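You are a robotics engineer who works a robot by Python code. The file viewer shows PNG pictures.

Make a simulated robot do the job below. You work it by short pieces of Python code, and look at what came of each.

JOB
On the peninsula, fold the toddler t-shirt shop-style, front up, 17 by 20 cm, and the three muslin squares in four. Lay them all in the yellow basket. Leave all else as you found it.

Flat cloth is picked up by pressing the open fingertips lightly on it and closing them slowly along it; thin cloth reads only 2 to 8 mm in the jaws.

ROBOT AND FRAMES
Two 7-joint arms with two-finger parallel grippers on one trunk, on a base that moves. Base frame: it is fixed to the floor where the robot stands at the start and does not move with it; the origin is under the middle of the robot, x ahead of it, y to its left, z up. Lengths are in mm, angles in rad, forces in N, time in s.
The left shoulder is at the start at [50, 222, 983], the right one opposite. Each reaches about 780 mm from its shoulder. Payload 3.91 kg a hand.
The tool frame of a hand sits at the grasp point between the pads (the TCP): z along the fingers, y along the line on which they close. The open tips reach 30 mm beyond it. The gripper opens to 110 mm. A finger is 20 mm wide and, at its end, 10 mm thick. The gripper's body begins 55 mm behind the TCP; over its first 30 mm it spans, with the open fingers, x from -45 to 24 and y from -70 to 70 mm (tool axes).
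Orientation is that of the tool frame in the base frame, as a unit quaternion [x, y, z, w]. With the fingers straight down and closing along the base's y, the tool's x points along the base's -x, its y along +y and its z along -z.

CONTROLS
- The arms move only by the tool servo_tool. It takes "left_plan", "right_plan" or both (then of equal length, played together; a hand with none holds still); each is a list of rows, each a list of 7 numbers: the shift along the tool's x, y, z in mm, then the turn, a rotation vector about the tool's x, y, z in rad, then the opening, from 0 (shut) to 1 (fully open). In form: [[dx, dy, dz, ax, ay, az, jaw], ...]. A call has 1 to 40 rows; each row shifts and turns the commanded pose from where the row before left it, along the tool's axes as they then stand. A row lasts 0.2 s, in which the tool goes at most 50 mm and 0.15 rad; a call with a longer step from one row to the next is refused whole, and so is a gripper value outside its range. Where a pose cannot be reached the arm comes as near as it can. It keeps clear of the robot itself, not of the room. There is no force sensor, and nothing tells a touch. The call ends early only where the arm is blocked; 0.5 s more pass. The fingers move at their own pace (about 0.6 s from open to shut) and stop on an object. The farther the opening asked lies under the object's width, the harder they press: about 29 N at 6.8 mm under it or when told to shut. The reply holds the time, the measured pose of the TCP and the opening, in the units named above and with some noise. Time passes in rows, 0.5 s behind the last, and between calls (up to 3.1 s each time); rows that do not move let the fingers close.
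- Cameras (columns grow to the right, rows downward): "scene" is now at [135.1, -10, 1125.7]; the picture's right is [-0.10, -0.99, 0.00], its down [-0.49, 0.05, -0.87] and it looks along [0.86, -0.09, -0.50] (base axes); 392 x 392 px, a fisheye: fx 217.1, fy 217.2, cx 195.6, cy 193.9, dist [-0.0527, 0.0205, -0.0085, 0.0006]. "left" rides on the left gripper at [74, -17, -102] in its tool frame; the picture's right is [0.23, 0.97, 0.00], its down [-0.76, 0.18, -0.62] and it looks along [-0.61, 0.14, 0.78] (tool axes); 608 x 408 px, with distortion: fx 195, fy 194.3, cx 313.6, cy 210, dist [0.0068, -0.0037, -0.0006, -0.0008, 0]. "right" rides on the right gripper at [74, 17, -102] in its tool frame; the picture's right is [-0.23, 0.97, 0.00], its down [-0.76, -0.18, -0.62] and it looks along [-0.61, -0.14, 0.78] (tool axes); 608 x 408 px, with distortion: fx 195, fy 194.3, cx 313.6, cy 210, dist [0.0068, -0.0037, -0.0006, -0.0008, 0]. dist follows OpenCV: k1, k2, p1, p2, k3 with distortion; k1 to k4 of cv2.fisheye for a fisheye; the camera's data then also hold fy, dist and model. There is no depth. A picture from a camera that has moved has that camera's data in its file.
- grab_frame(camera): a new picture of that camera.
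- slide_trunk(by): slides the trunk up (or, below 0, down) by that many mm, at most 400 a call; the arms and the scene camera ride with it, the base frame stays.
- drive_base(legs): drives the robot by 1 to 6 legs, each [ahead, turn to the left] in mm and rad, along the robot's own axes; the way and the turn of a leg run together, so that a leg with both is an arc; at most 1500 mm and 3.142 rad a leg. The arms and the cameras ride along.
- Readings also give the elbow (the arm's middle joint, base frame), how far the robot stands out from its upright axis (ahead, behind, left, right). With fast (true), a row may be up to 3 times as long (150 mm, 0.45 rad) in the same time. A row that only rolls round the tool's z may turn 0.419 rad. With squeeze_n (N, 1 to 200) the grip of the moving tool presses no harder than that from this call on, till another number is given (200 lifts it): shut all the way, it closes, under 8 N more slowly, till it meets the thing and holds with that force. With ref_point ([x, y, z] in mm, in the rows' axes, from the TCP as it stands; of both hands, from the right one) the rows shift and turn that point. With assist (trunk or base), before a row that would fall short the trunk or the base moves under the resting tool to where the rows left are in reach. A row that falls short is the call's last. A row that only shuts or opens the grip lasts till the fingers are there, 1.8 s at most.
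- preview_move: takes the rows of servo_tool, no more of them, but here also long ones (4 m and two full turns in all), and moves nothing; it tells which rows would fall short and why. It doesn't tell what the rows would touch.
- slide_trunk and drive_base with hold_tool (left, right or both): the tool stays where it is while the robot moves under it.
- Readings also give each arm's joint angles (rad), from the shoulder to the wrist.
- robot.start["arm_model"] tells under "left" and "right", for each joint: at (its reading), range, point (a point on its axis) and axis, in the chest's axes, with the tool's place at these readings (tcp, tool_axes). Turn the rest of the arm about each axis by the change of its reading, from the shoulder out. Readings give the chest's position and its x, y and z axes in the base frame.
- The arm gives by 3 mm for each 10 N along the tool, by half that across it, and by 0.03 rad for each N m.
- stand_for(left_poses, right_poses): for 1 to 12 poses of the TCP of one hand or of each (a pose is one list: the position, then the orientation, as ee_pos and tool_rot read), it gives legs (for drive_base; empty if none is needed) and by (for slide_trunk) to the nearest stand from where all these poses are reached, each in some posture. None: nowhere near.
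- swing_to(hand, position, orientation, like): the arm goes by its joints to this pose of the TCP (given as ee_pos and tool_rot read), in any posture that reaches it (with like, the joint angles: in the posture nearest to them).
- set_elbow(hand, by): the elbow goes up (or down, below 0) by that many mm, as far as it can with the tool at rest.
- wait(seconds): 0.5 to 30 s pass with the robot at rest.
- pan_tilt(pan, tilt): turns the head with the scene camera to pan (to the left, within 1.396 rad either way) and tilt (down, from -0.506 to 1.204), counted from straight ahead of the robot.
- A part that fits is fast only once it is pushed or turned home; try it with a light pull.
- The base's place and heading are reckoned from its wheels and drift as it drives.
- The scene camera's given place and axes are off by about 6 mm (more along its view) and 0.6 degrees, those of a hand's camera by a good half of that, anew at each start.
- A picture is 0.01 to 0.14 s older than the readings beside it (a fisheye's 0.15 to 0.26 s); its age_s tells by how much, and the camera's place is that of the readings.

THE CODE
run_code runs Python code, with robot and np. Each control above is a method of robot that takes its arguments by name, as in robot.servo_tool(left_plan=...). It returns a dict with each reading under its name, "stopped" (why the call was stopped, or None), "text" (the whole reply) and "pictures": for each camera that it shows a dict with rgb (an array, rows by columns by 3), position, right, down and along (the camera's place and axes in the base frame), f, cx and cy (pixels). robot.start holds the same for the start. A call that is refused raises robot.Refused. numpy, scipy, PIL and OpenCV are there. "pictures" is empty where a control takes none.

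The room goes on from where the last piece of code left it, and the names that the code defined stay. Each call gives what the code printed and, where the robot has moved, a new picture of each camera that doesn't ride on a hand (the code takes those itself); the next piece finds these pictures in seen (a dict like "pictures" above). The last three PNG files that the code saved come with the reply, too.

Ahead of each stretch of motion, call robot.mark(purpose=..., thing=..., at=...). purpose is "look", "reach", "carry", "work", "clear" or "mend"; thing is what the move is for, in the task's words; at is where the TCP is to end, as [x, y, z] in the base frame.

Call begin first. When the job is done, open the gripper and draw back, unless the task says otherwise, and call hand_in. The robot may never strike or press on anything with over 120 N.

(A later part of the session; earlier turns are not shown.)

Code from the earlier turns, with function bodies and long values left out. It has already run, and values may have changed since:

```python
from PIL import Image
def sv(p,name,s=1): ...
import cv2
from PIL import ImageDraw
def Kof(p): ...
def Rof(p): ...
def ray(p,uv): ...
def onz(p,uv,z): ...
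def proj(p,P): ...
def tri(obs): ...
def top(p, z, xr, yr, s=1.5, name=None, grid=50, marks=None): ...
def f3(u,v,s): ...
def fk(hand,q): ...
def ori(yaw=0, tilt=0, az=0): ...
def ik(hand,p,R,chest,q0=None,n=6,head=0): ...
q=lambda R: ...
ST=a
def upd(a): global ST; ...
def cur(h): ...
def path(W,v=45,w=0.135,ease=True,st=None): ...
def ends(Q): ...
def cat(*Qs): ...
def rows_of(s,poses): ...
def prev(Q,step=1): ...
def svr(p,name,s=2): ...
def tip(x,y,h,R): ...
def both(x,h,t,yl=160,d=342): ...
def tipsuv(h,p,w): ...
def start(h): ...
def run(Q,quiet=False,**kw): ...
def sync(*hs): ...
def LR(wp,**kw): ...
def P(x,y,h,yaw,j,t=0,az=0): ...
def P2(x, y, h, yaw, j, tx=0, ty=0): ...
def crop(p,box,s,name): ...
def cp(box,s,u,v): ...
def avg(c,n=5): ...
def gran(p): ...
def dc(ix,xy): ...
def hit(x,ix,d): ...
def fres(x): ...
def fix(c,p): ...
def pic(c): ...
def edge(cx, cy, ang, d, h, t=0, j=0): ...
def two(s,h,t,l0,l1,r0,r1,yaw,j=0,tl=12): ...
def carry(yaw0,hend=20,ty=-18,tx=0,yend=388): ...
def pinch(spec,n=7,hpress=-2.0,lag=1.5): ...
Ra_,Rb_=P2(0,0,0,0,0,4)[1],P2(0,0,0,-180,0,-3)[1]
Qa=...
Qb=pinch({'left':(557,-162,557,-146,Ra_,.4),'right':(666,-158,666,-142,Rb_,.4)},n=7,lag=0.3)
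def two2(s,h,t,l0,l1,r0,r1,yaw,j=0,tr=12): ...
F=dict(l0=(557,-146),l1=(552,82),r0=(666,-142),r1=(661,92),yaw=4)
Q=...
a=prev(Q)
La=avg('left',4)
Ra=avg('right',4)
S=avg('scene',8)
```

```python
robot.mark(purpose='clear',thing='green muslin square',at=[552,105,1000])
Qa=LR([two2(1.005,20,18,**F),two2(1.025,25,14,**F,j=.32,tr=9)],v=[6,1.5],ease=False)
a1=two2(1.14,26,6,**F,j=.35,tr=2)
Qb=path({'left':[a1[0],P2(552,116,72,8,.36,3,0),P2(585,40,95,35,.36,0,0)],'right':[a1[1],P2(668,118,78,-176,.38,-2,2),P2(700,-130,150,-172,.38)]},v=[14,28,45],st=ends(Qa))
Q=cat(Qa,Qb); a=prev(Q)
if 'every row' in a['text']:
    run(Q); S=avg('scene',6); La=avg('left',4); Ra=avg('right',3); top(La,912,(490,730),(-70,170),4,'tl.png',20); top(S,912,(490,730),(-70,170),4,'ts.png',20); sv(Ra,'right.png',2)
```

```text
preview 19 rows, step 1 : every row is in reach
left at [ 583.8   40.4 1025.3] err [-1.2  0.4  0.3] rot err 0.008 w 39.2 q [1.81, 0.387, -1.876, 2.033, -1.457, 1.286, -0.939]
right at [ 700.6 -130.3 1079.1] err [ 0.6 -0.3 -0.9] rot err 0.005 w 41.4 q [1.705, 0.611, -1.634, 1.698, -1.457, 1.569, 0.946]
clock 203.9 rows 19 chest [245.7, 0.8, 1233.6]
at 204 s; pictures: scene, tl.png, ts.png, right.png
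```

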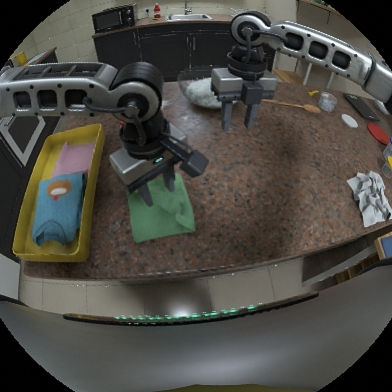

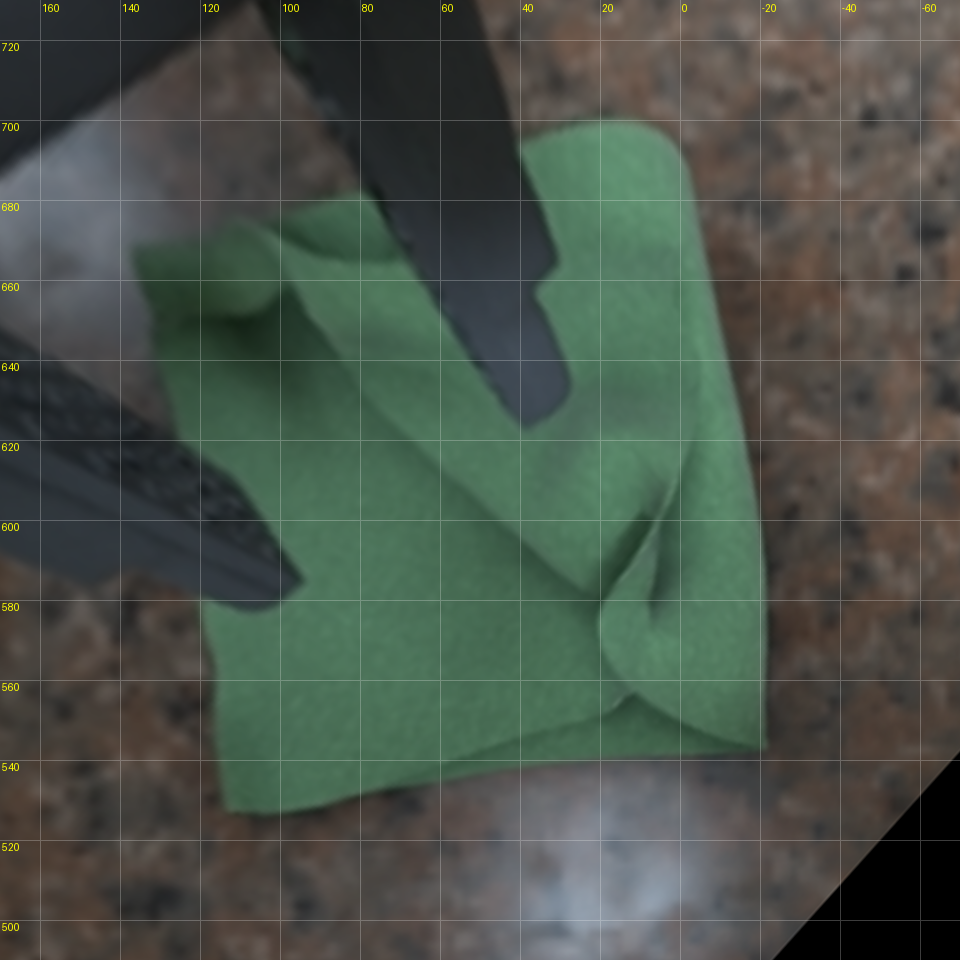

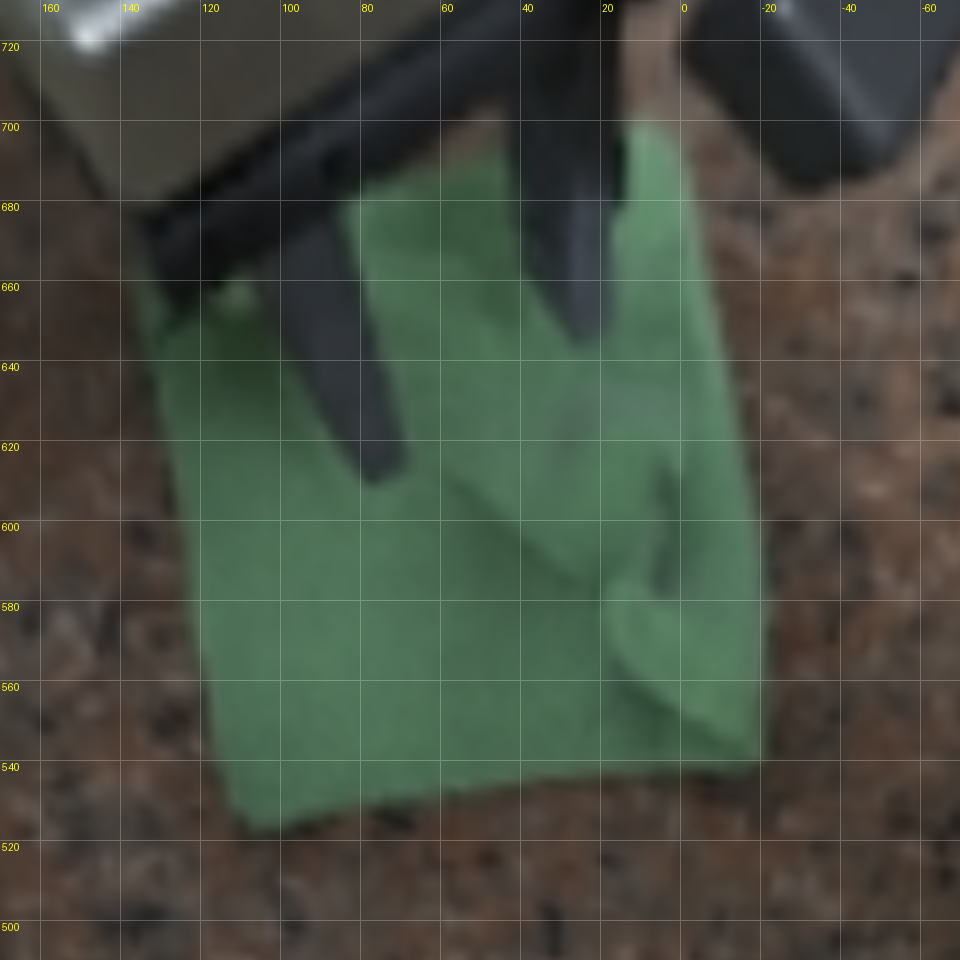

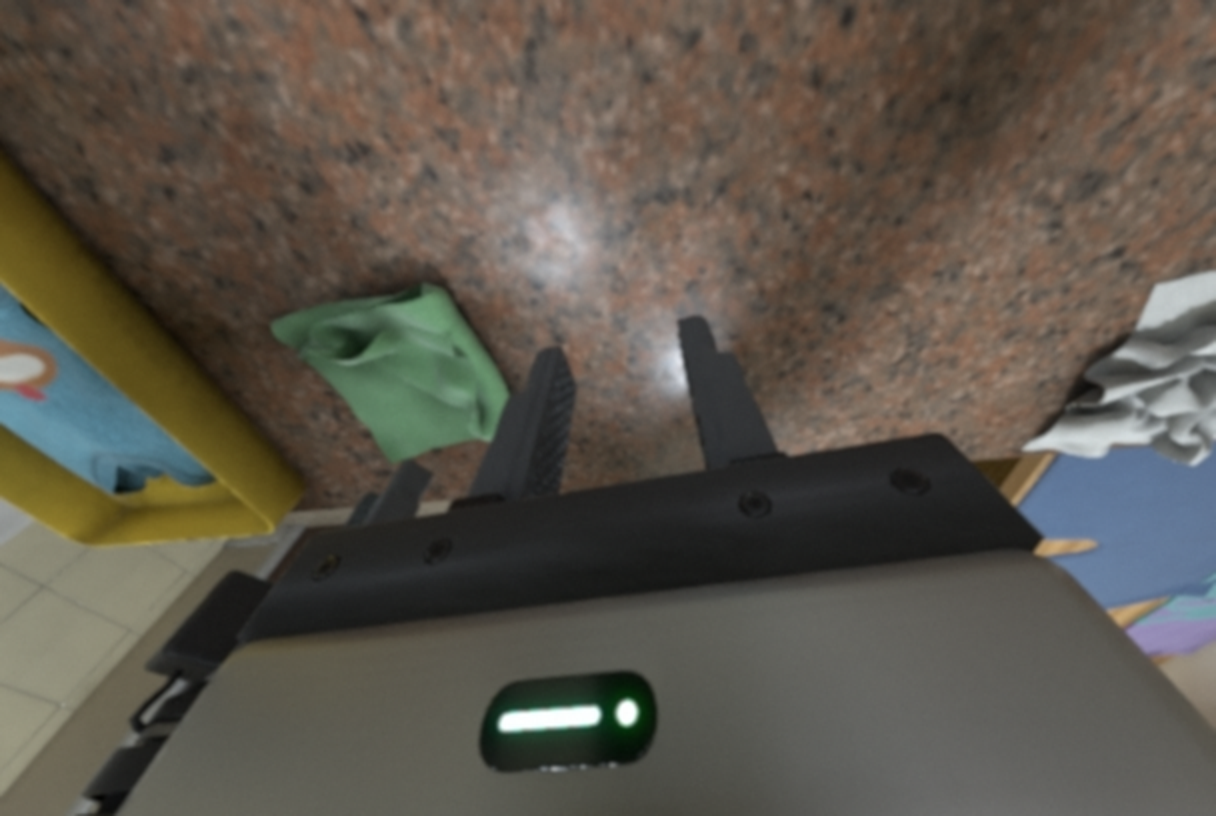

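```python
crop(Ra,(125,130,270,240),8,'c2.png'); sv(La,'left.png',2)
uv=proj(La,[[610,50,912]])[0]; b=(int(uv[0])-100,max(0,int(uv[1])-90)); print(b); crop(La,(b[0],b[1],b[0]+200,b[1]+180),6,'c1.png')
```

```text
(198, 72)
at 204 s; pictures: c2.png, left.png, c1.png
```

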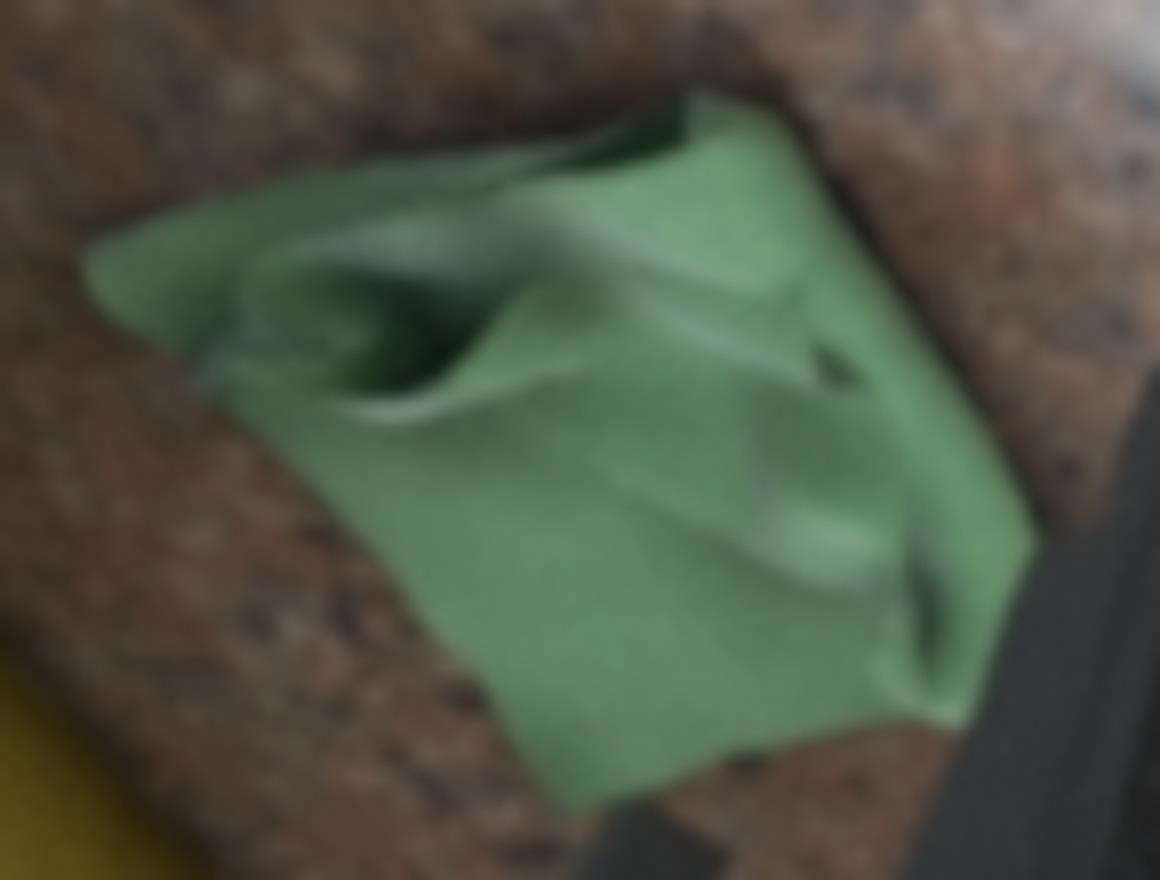

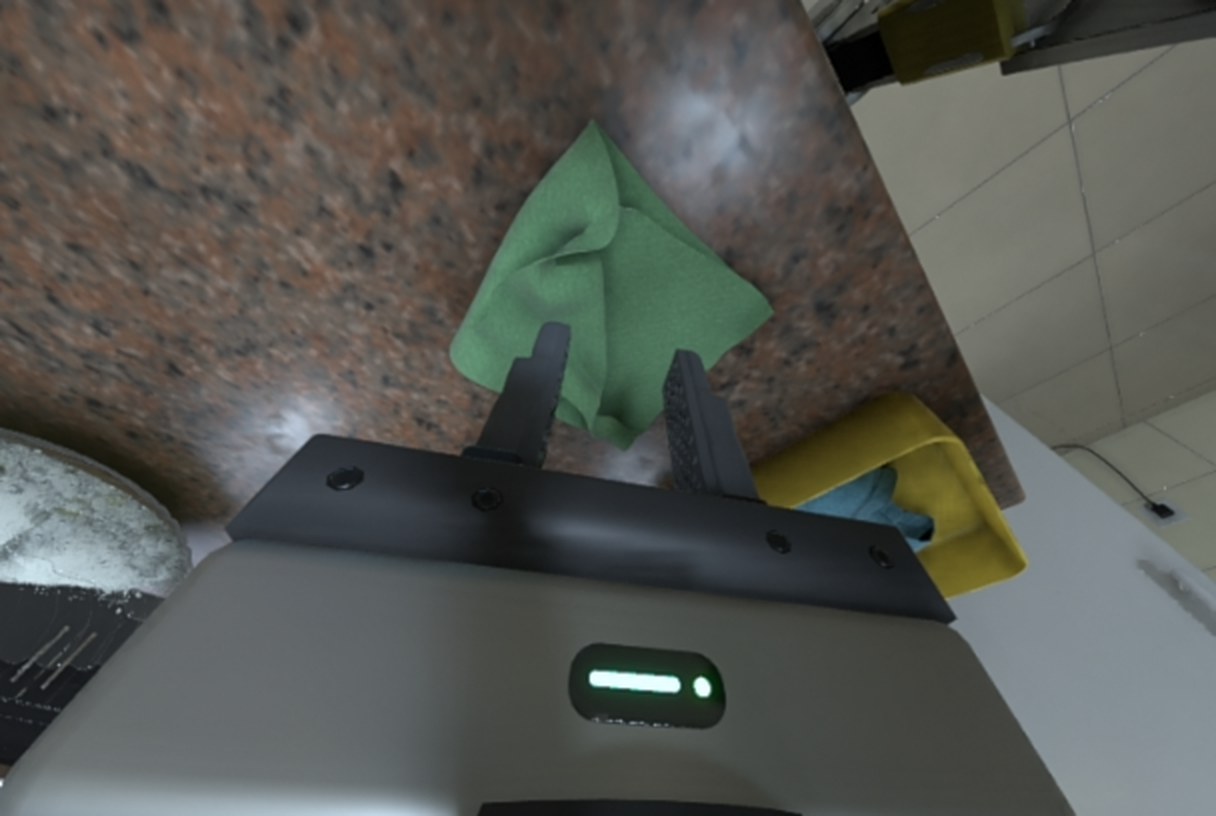

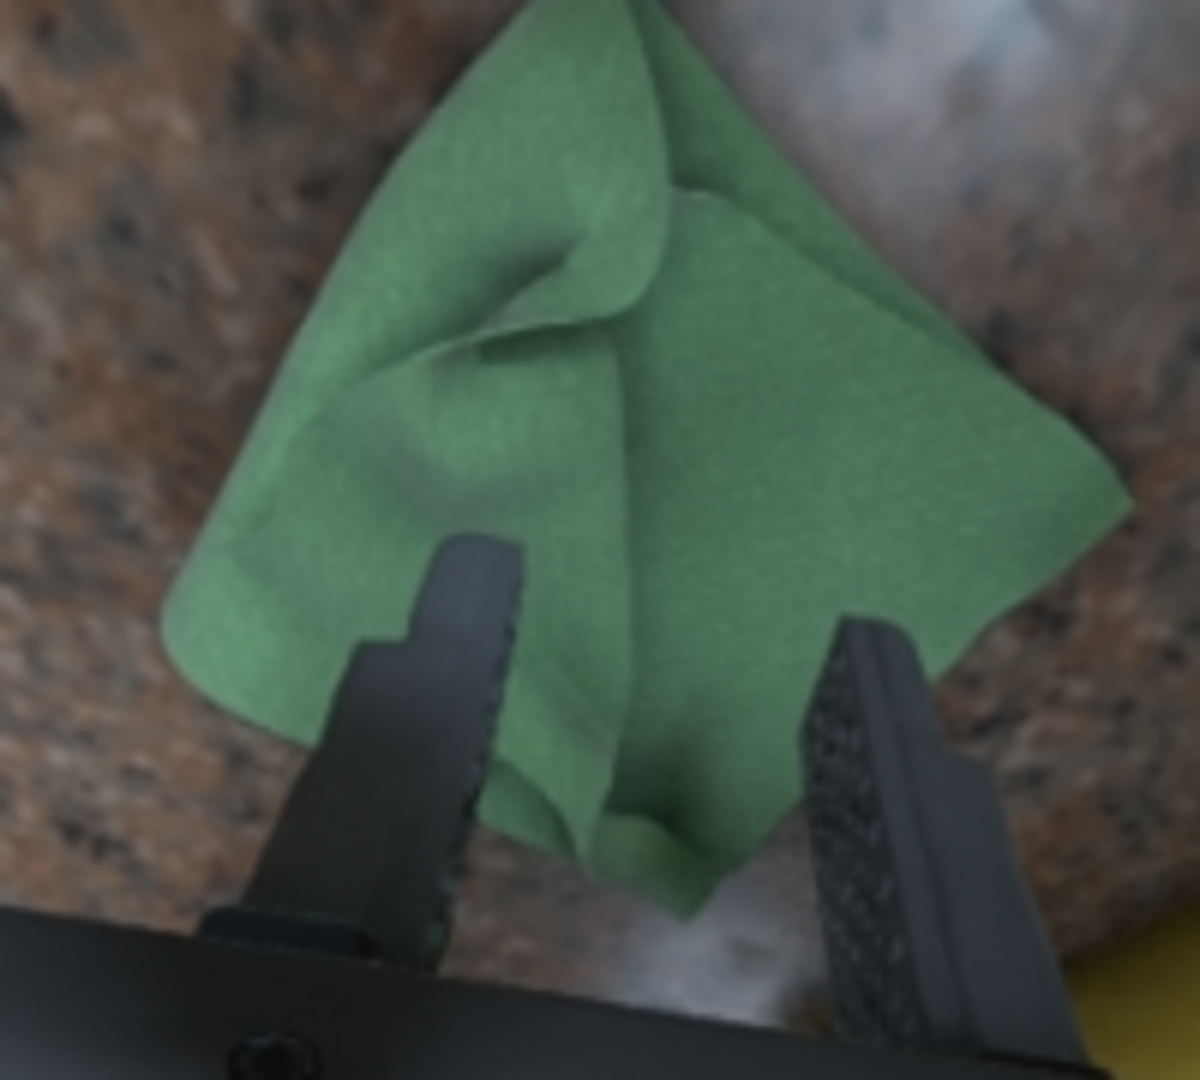

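```python
robot.mark(purpose='mend',thing='green muslin square',at=[560,73,962])
Qa=path({'left':[P2(604,30.5,34,51,.3),P2(604,30.5,9,51,.3)]},v=[30,10])
Qb=pinch({'left':(604,30.5,594,38.5,ori(51),.3)},n=6,hpress=9,lag=1)
run(cat(Qa,Qb)); La=pic('left'); crop(La,(200,70,420,240),5,'c1.png')
if ST['left_width']>1.2:
    run(path({'left':[P2(588,44,30,48,0),P2(562,71,36,34,0)]},v=10)); La=pic('left'); crop(La,(200,70,420,240),5,'c2.png'); Ra=avg('right',3); crop(Ra,(125,130,270,240),7,'c3.png')
```

```text
left at [592.9  39.7 939.3] err [-1.1  1.2  0.3] rot err 0.008 w 1.9 q [1.639, 0.337, -2.004, 1.934, -1.653, 1.166, -0.654]
clock 207.0 rows 14 chest [245.6, 1.1, 1233.6]
left at [561.2  72.6 966.9] err [-0.8  1.6  0.9] rot err 0.002 w 1.9 q [1.731, 0.463, -2.016, 2.149, -1.653, 1.178, -0.878]
clock 209.0 rows 8 chest [245.6, 1.1, 1232.8]
at 209 s; pictures: scene, c1.png, c2.png, c3.png
```

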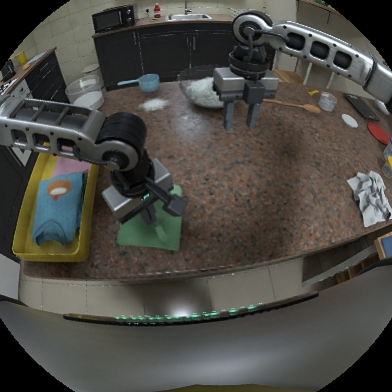

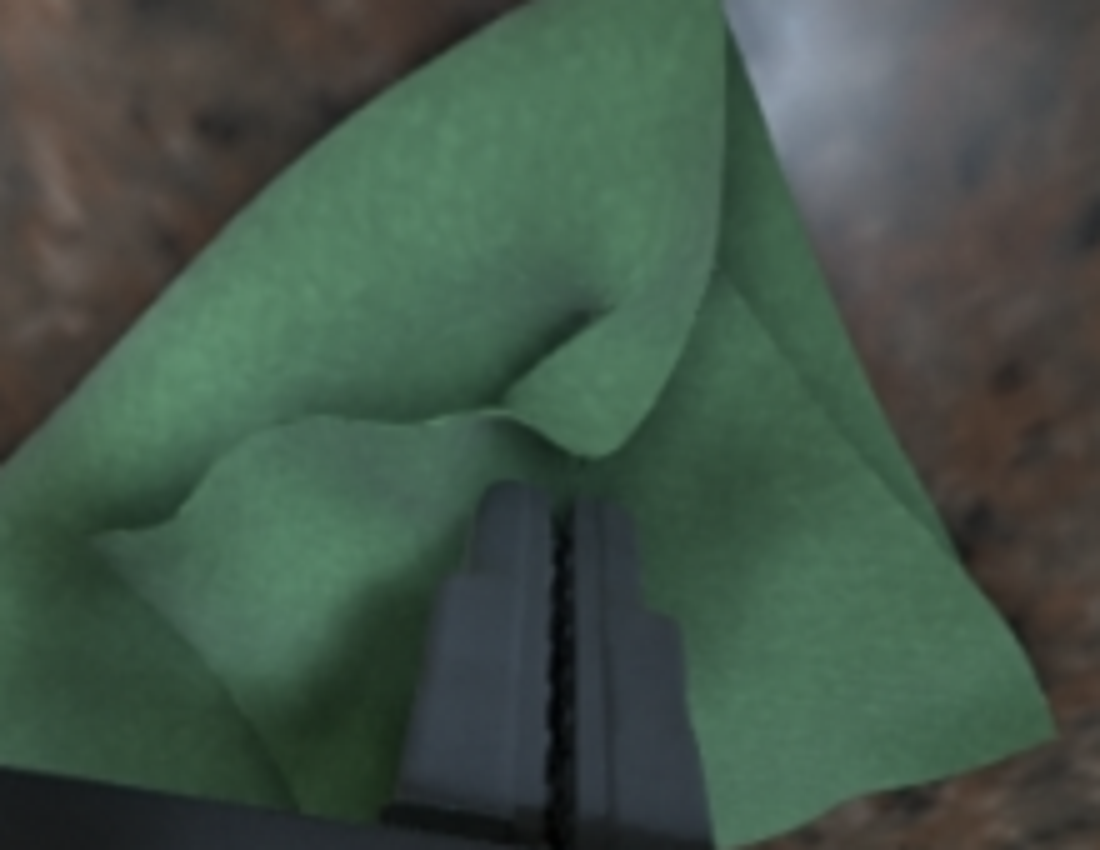

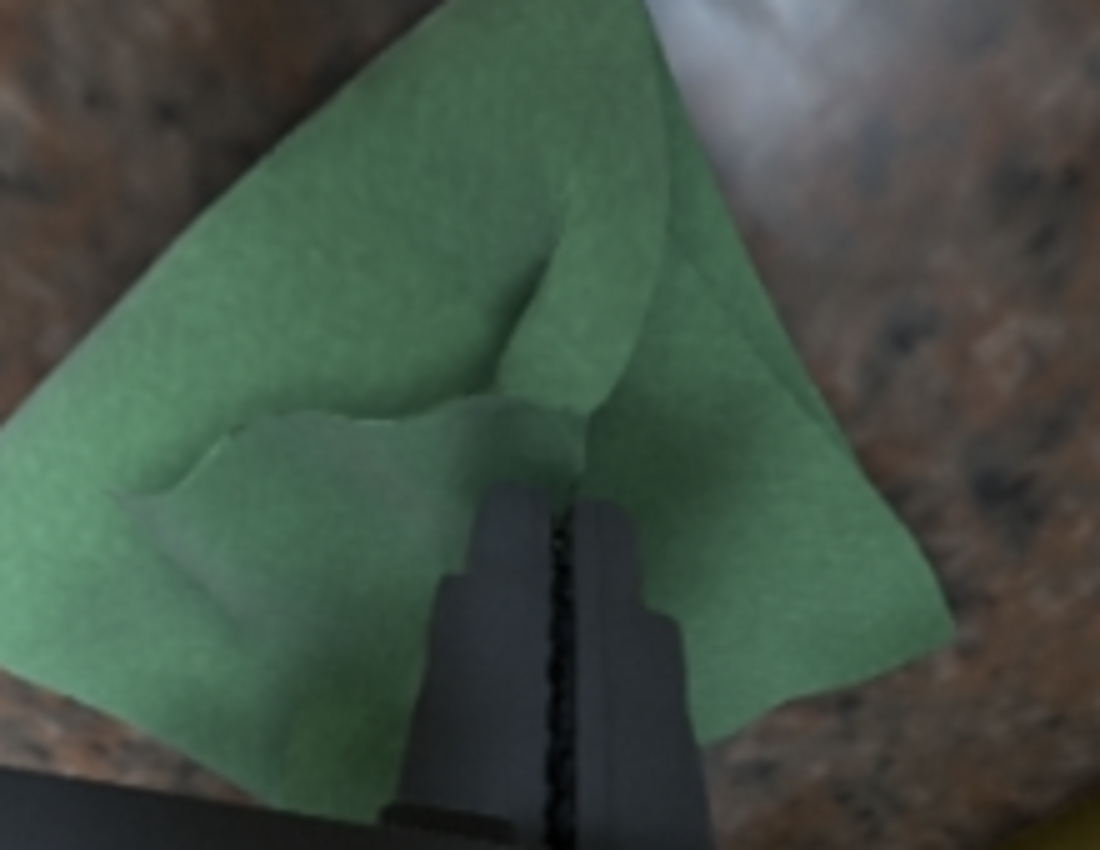

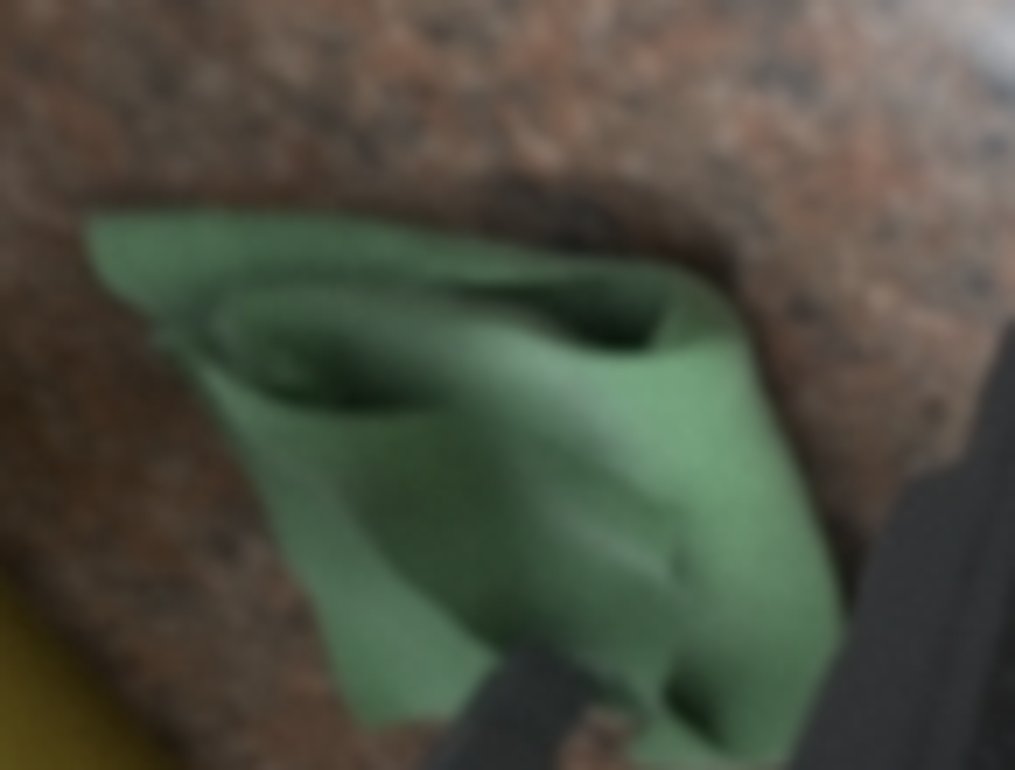

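```python
ps=avg('scene',4); pl=avg('left',3); pr=avg('right',3)
top(ps,905,(440,800),(-150,250),3,'a.png',50)
sv(pl,'b.png',2); sv(pr,'c.png',2)
print({k:ST[k] for k in ST if 'width' in k or 'pos' in k})
```

```text
{'left_ee_pos': [561.2, 72.6, 966.9], 'left_width': 1.9, 'right_ee_pos': [700.6, -129.9, 1079.2], 'right_width': 41.4, 'chest position': [245.6, 1.1, 1232.8]}
at 209 s; pictures: a.png, b.png, c.png
```

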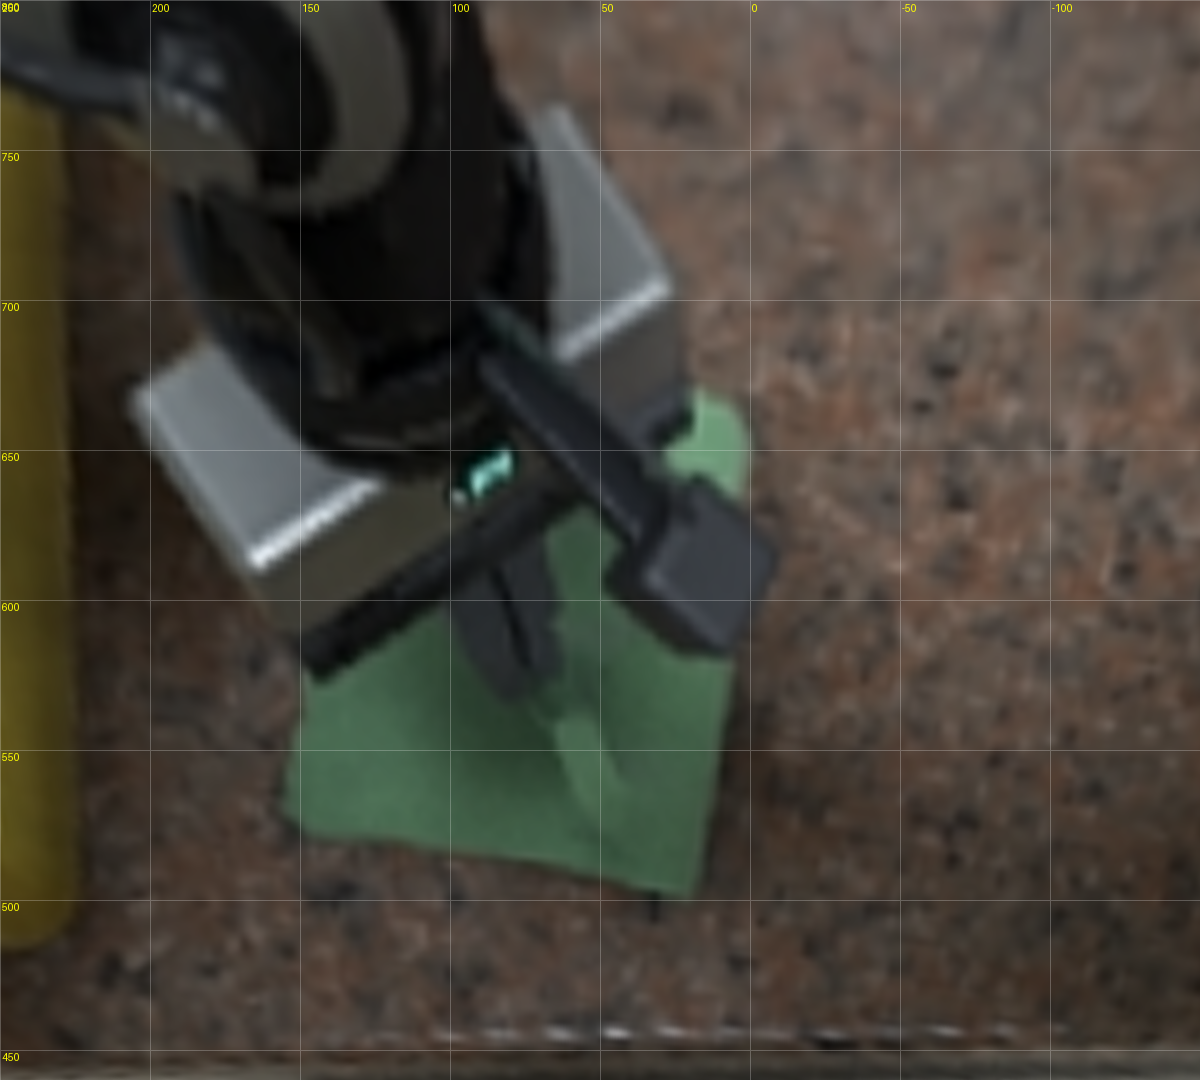

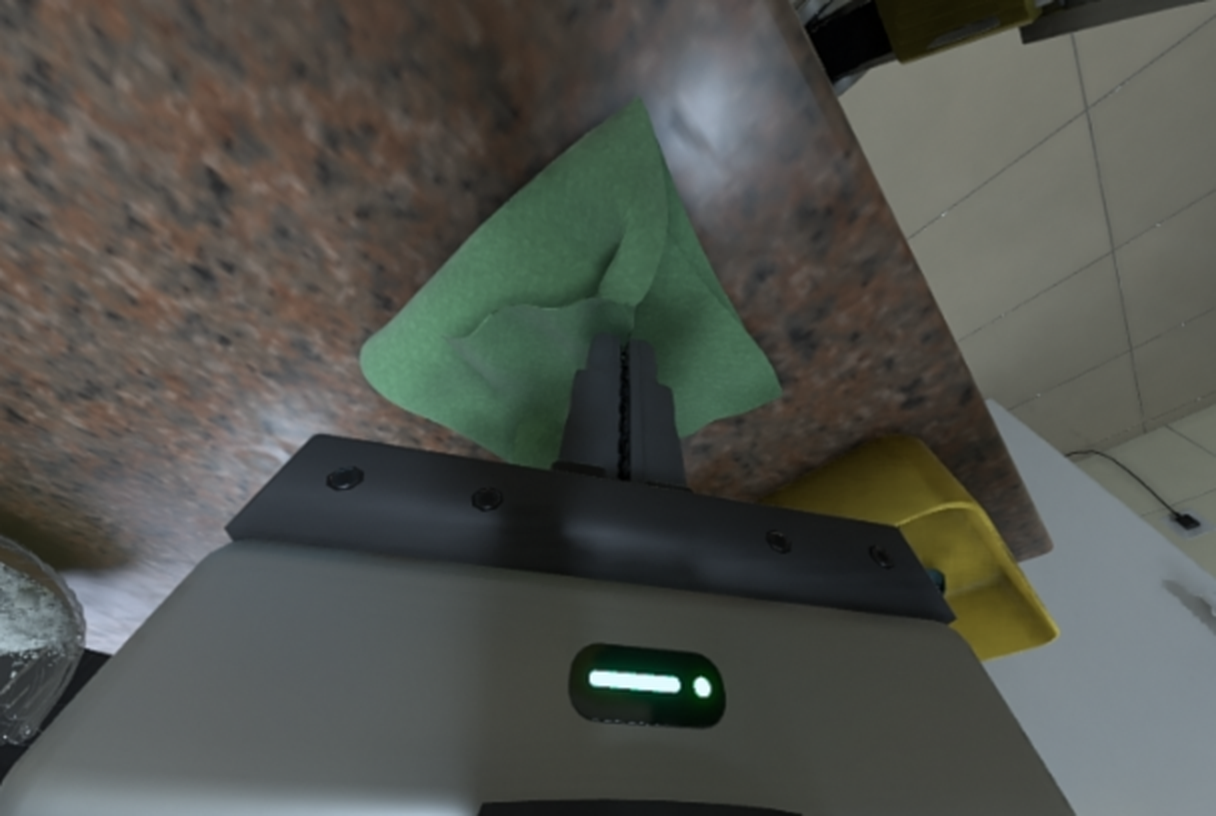

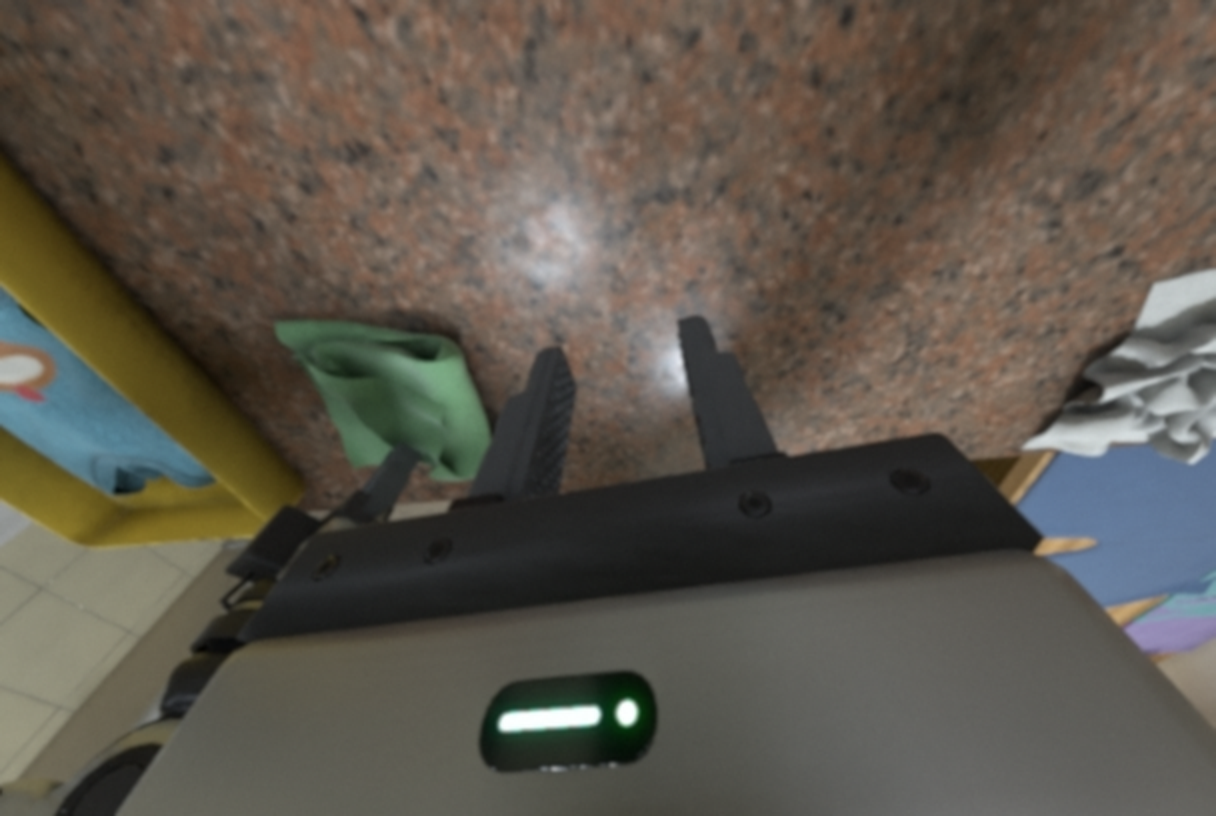

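```python
def enh(p,box,s,name,g=0.7):
    im=np.asarray(p['rgb']).astype(float)[box[1]:box[3],box[0]:box[2]]
    G=im[...,1]; lo,hi=np.percentile(G,[3,99.7])
    o=np.clip((im-lo*0.7)/(hi-lo*0.7),0,1)**g*255
    Image.fromarray(cv2.resize(o.astype(np.uint8),None,fx=s,fy=s,interpolation=cv2.INTER_CUBIC)).save(name)
pl=avg('left',8); pr=avg('right',8)
enh(pl,(170,40,400,245),5,'a.png',1.0); enh(pr,(125,145,265,255),8,'b.png',1.0)
top(pl,912,(480,720),(-40,200),4,'c.png',50)
```

```text
at 209 s; pictures: a.png, b.png, c.png
```

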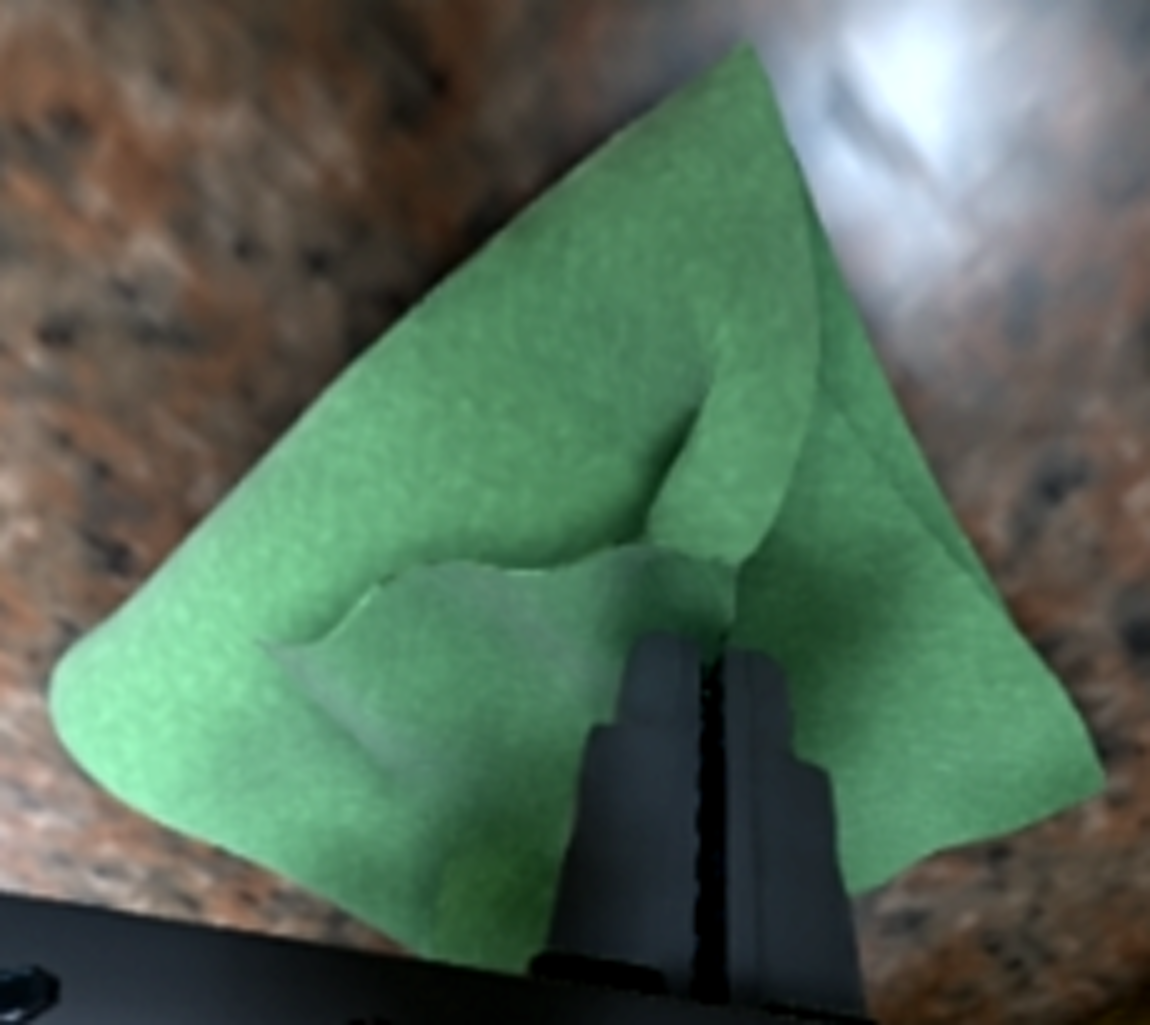

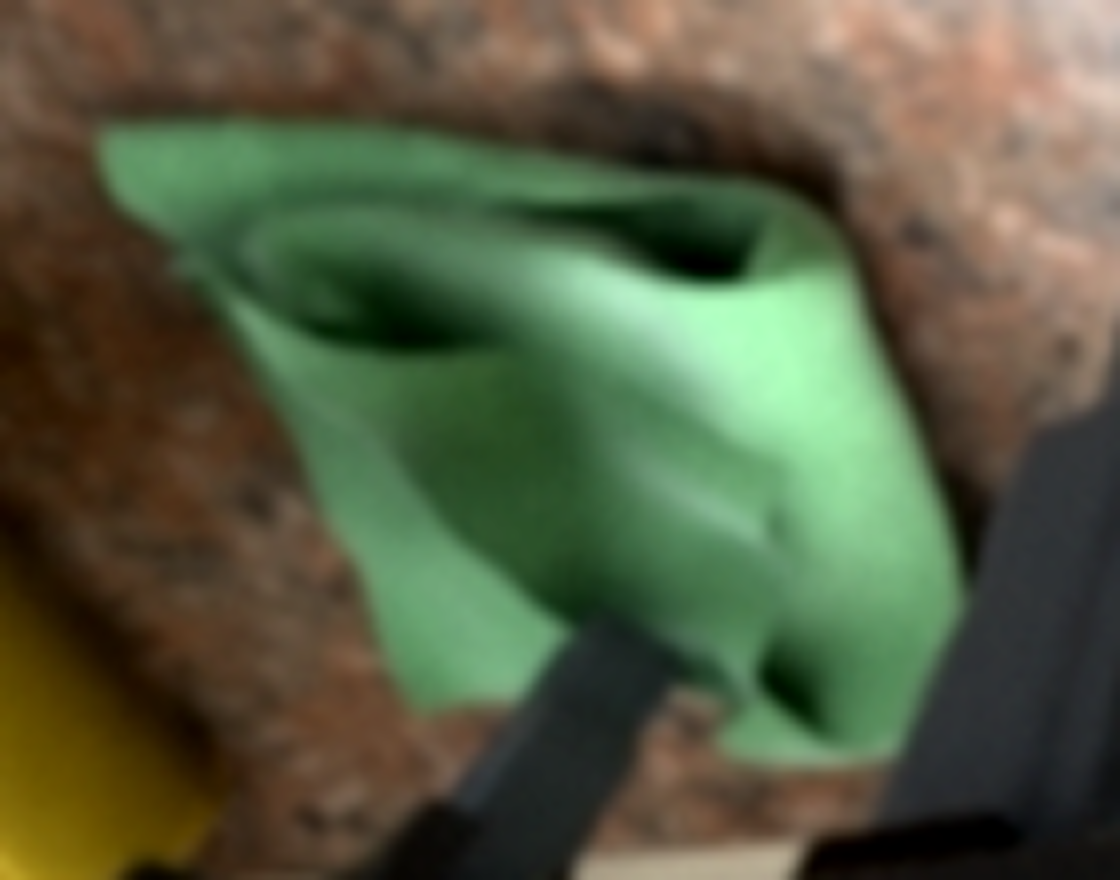

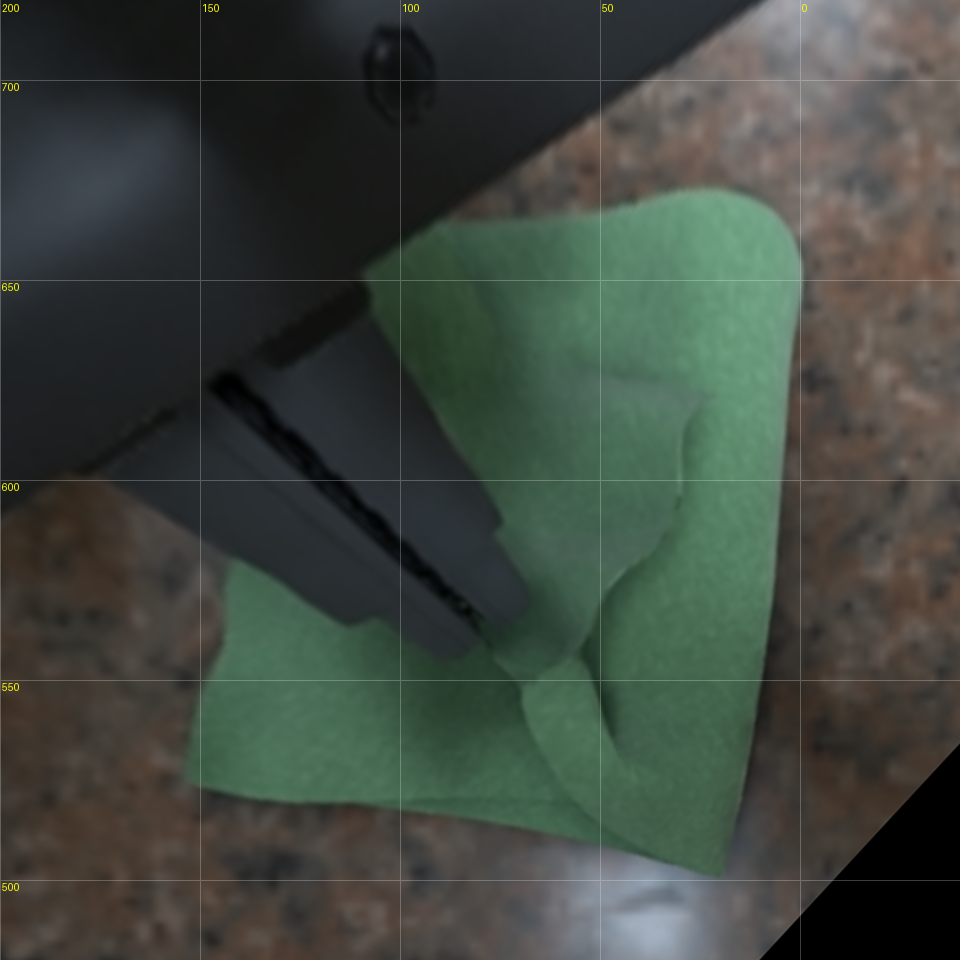

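```python
def L_(u,v): return (170+(u+.5)/5-.5,40+(v+.5)/5-.5)
def R_(u,v): return (125+(u+.5)/8-.5,145+(v+.5)/8-.5)
for nm,l,r in [('K4',(262,640),(775,505)),('K4b',(262,640),(780,470)),('nearspine',(748,45),(890,760)),('nearleft',(1105,780),(420,712)),('edge1',(650,540),(760,660)),('edge2',(450,565),(790,580))]:
    print(nm,tri([(pl,L_(*l)),(pr,R_(*r))]))
# epipolar curves of the flap's edge points in the right picture
im=np.asarray(pr['rgb']).astype(float)[145:255,125:265]
I=Image.fromarray(cv2.resize(np.clip(im*1.45,0,255).astype(np.uint8),None,fx=8,fy=8,interpolation=cv2.INTER_CUBIC)); d=ImageDraw.Draw(I)
for l,c in [((262,640),'red'),((380,585),'blue'),((450,563),'yellow'),((550,572),'white'),((645,542),'magenta'),((400,770),'cyan')]:
    for z in range(905,945,5):
        P=onz(pl,L_(*l),z); uv=proj(pr,np.array([P]))[0]; u=(uv[0]-125+.5)*8; v=(uv[1]-145+.5)*8
        d.ellipse([u-2,v-2,u+2,v+2],fill=c)
        if z%10==0: d.text((u+3,v-5),str(z-900),fill=c)
I.save('a.png')
print(pl['position'],pr['position'],ps['position'])
```

```text
K4 (array([599.54193469,  22.18149176, 941.45985716]), [0.5632386005686856, 0.5632386005686558])
K4b (array([603.63558159,  22.04187238, 935.50185954]), [0.317926301256624, 0.317926301256603])
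nearspine (array([506.77040787,  27.62389221, 927.23051113]), [9.38453570110824, 9.384535701108211])
nearleft (array([524.19871882, 153.1035185 , 911.38061789]), [0.4142594737476875, 0.41425947374745986])
edge1 (array([549.71940856,  51.4717848 , 930.24708411]), [0.8347849055912246, 0.834784905591187])
edge2 (array([573.70907146,  33.80126334, 932.69574983]), [0.45168145835226103, 0.4516814583522948])
[ 505.4834031    20.04586247 1073.06531681] [ 772.79329565 -137.09141733 1181.27771055] [ 3.57203077e+02 -4.03445815e-01  1.33580115e+03]
at 209 s; pictures: a.png
```

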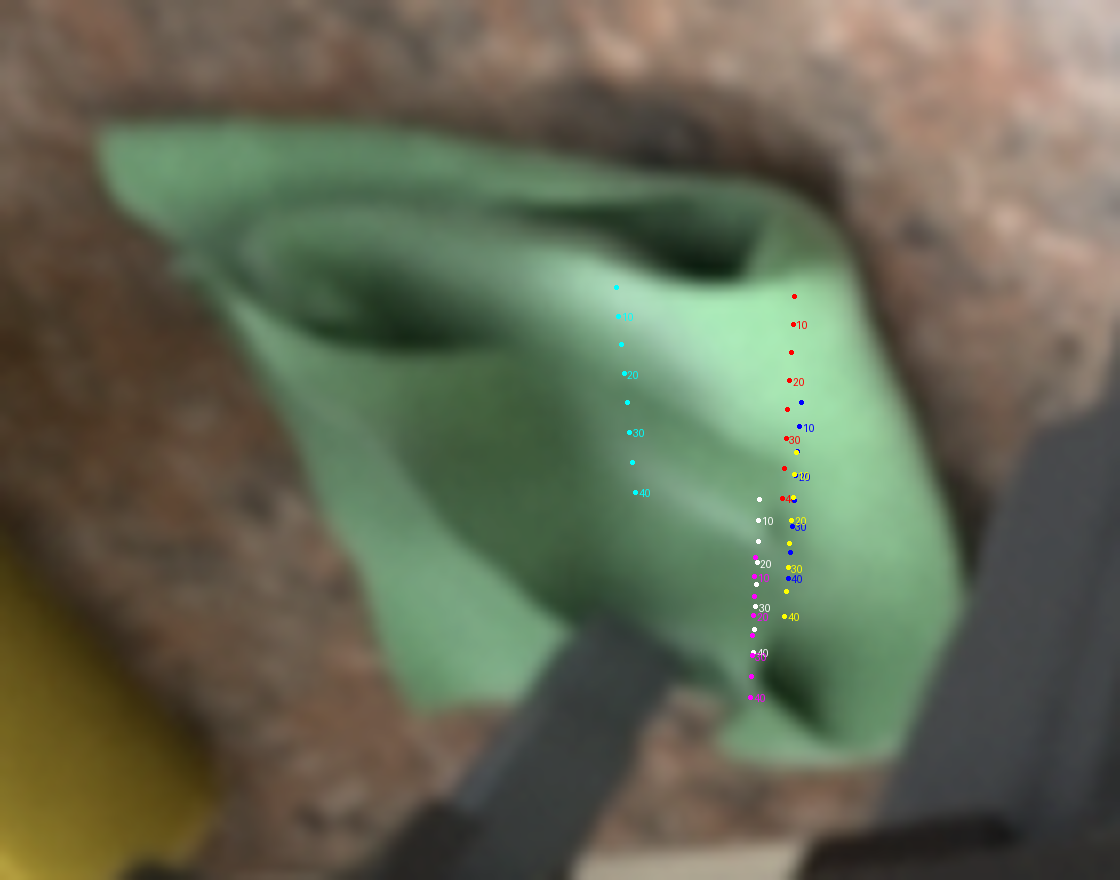

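```python
robot.mark(purpose='mend',thing='green muslin square',at=[596,33,982])
Q=path({'left':[P2(558,77,35,34,0.16),P2(560,75,52,34,0.16),P2(580,52,58,33,0.08),P2(596,33,52,32,0.0)]},v=[5,22,35,35],ease=False)
print(len(Q['left'])); a=prev(Q); print(a['text'][:200])
run(Q)
pl=avg('left',6); pr=avg('right',6); ps=avg('scene',3)
enh(pl,(170,40,450,260),4,'a.png',1.0); enh(pr,(125,145,265,255),8,'b.png',1.0)
top(pl,925,(480,720),(-40,200),4,'c.png',50)
```

```text
4
preview 4 rows, step 1 : every row is in reach
every row is in reach
left at [595.2  33.6 982.1] err [-0.8  0.6  0.1] rot err 0.007 w 0.0 q [1.728, 0.34, -1.943, 1.958, -1.546, 1.222, -1.002]
clock 210.3 rows 4 chest [245.5, 1.1, 1232.8]
at 210 s; pictures: scene, a.png, b.png, c.png
```

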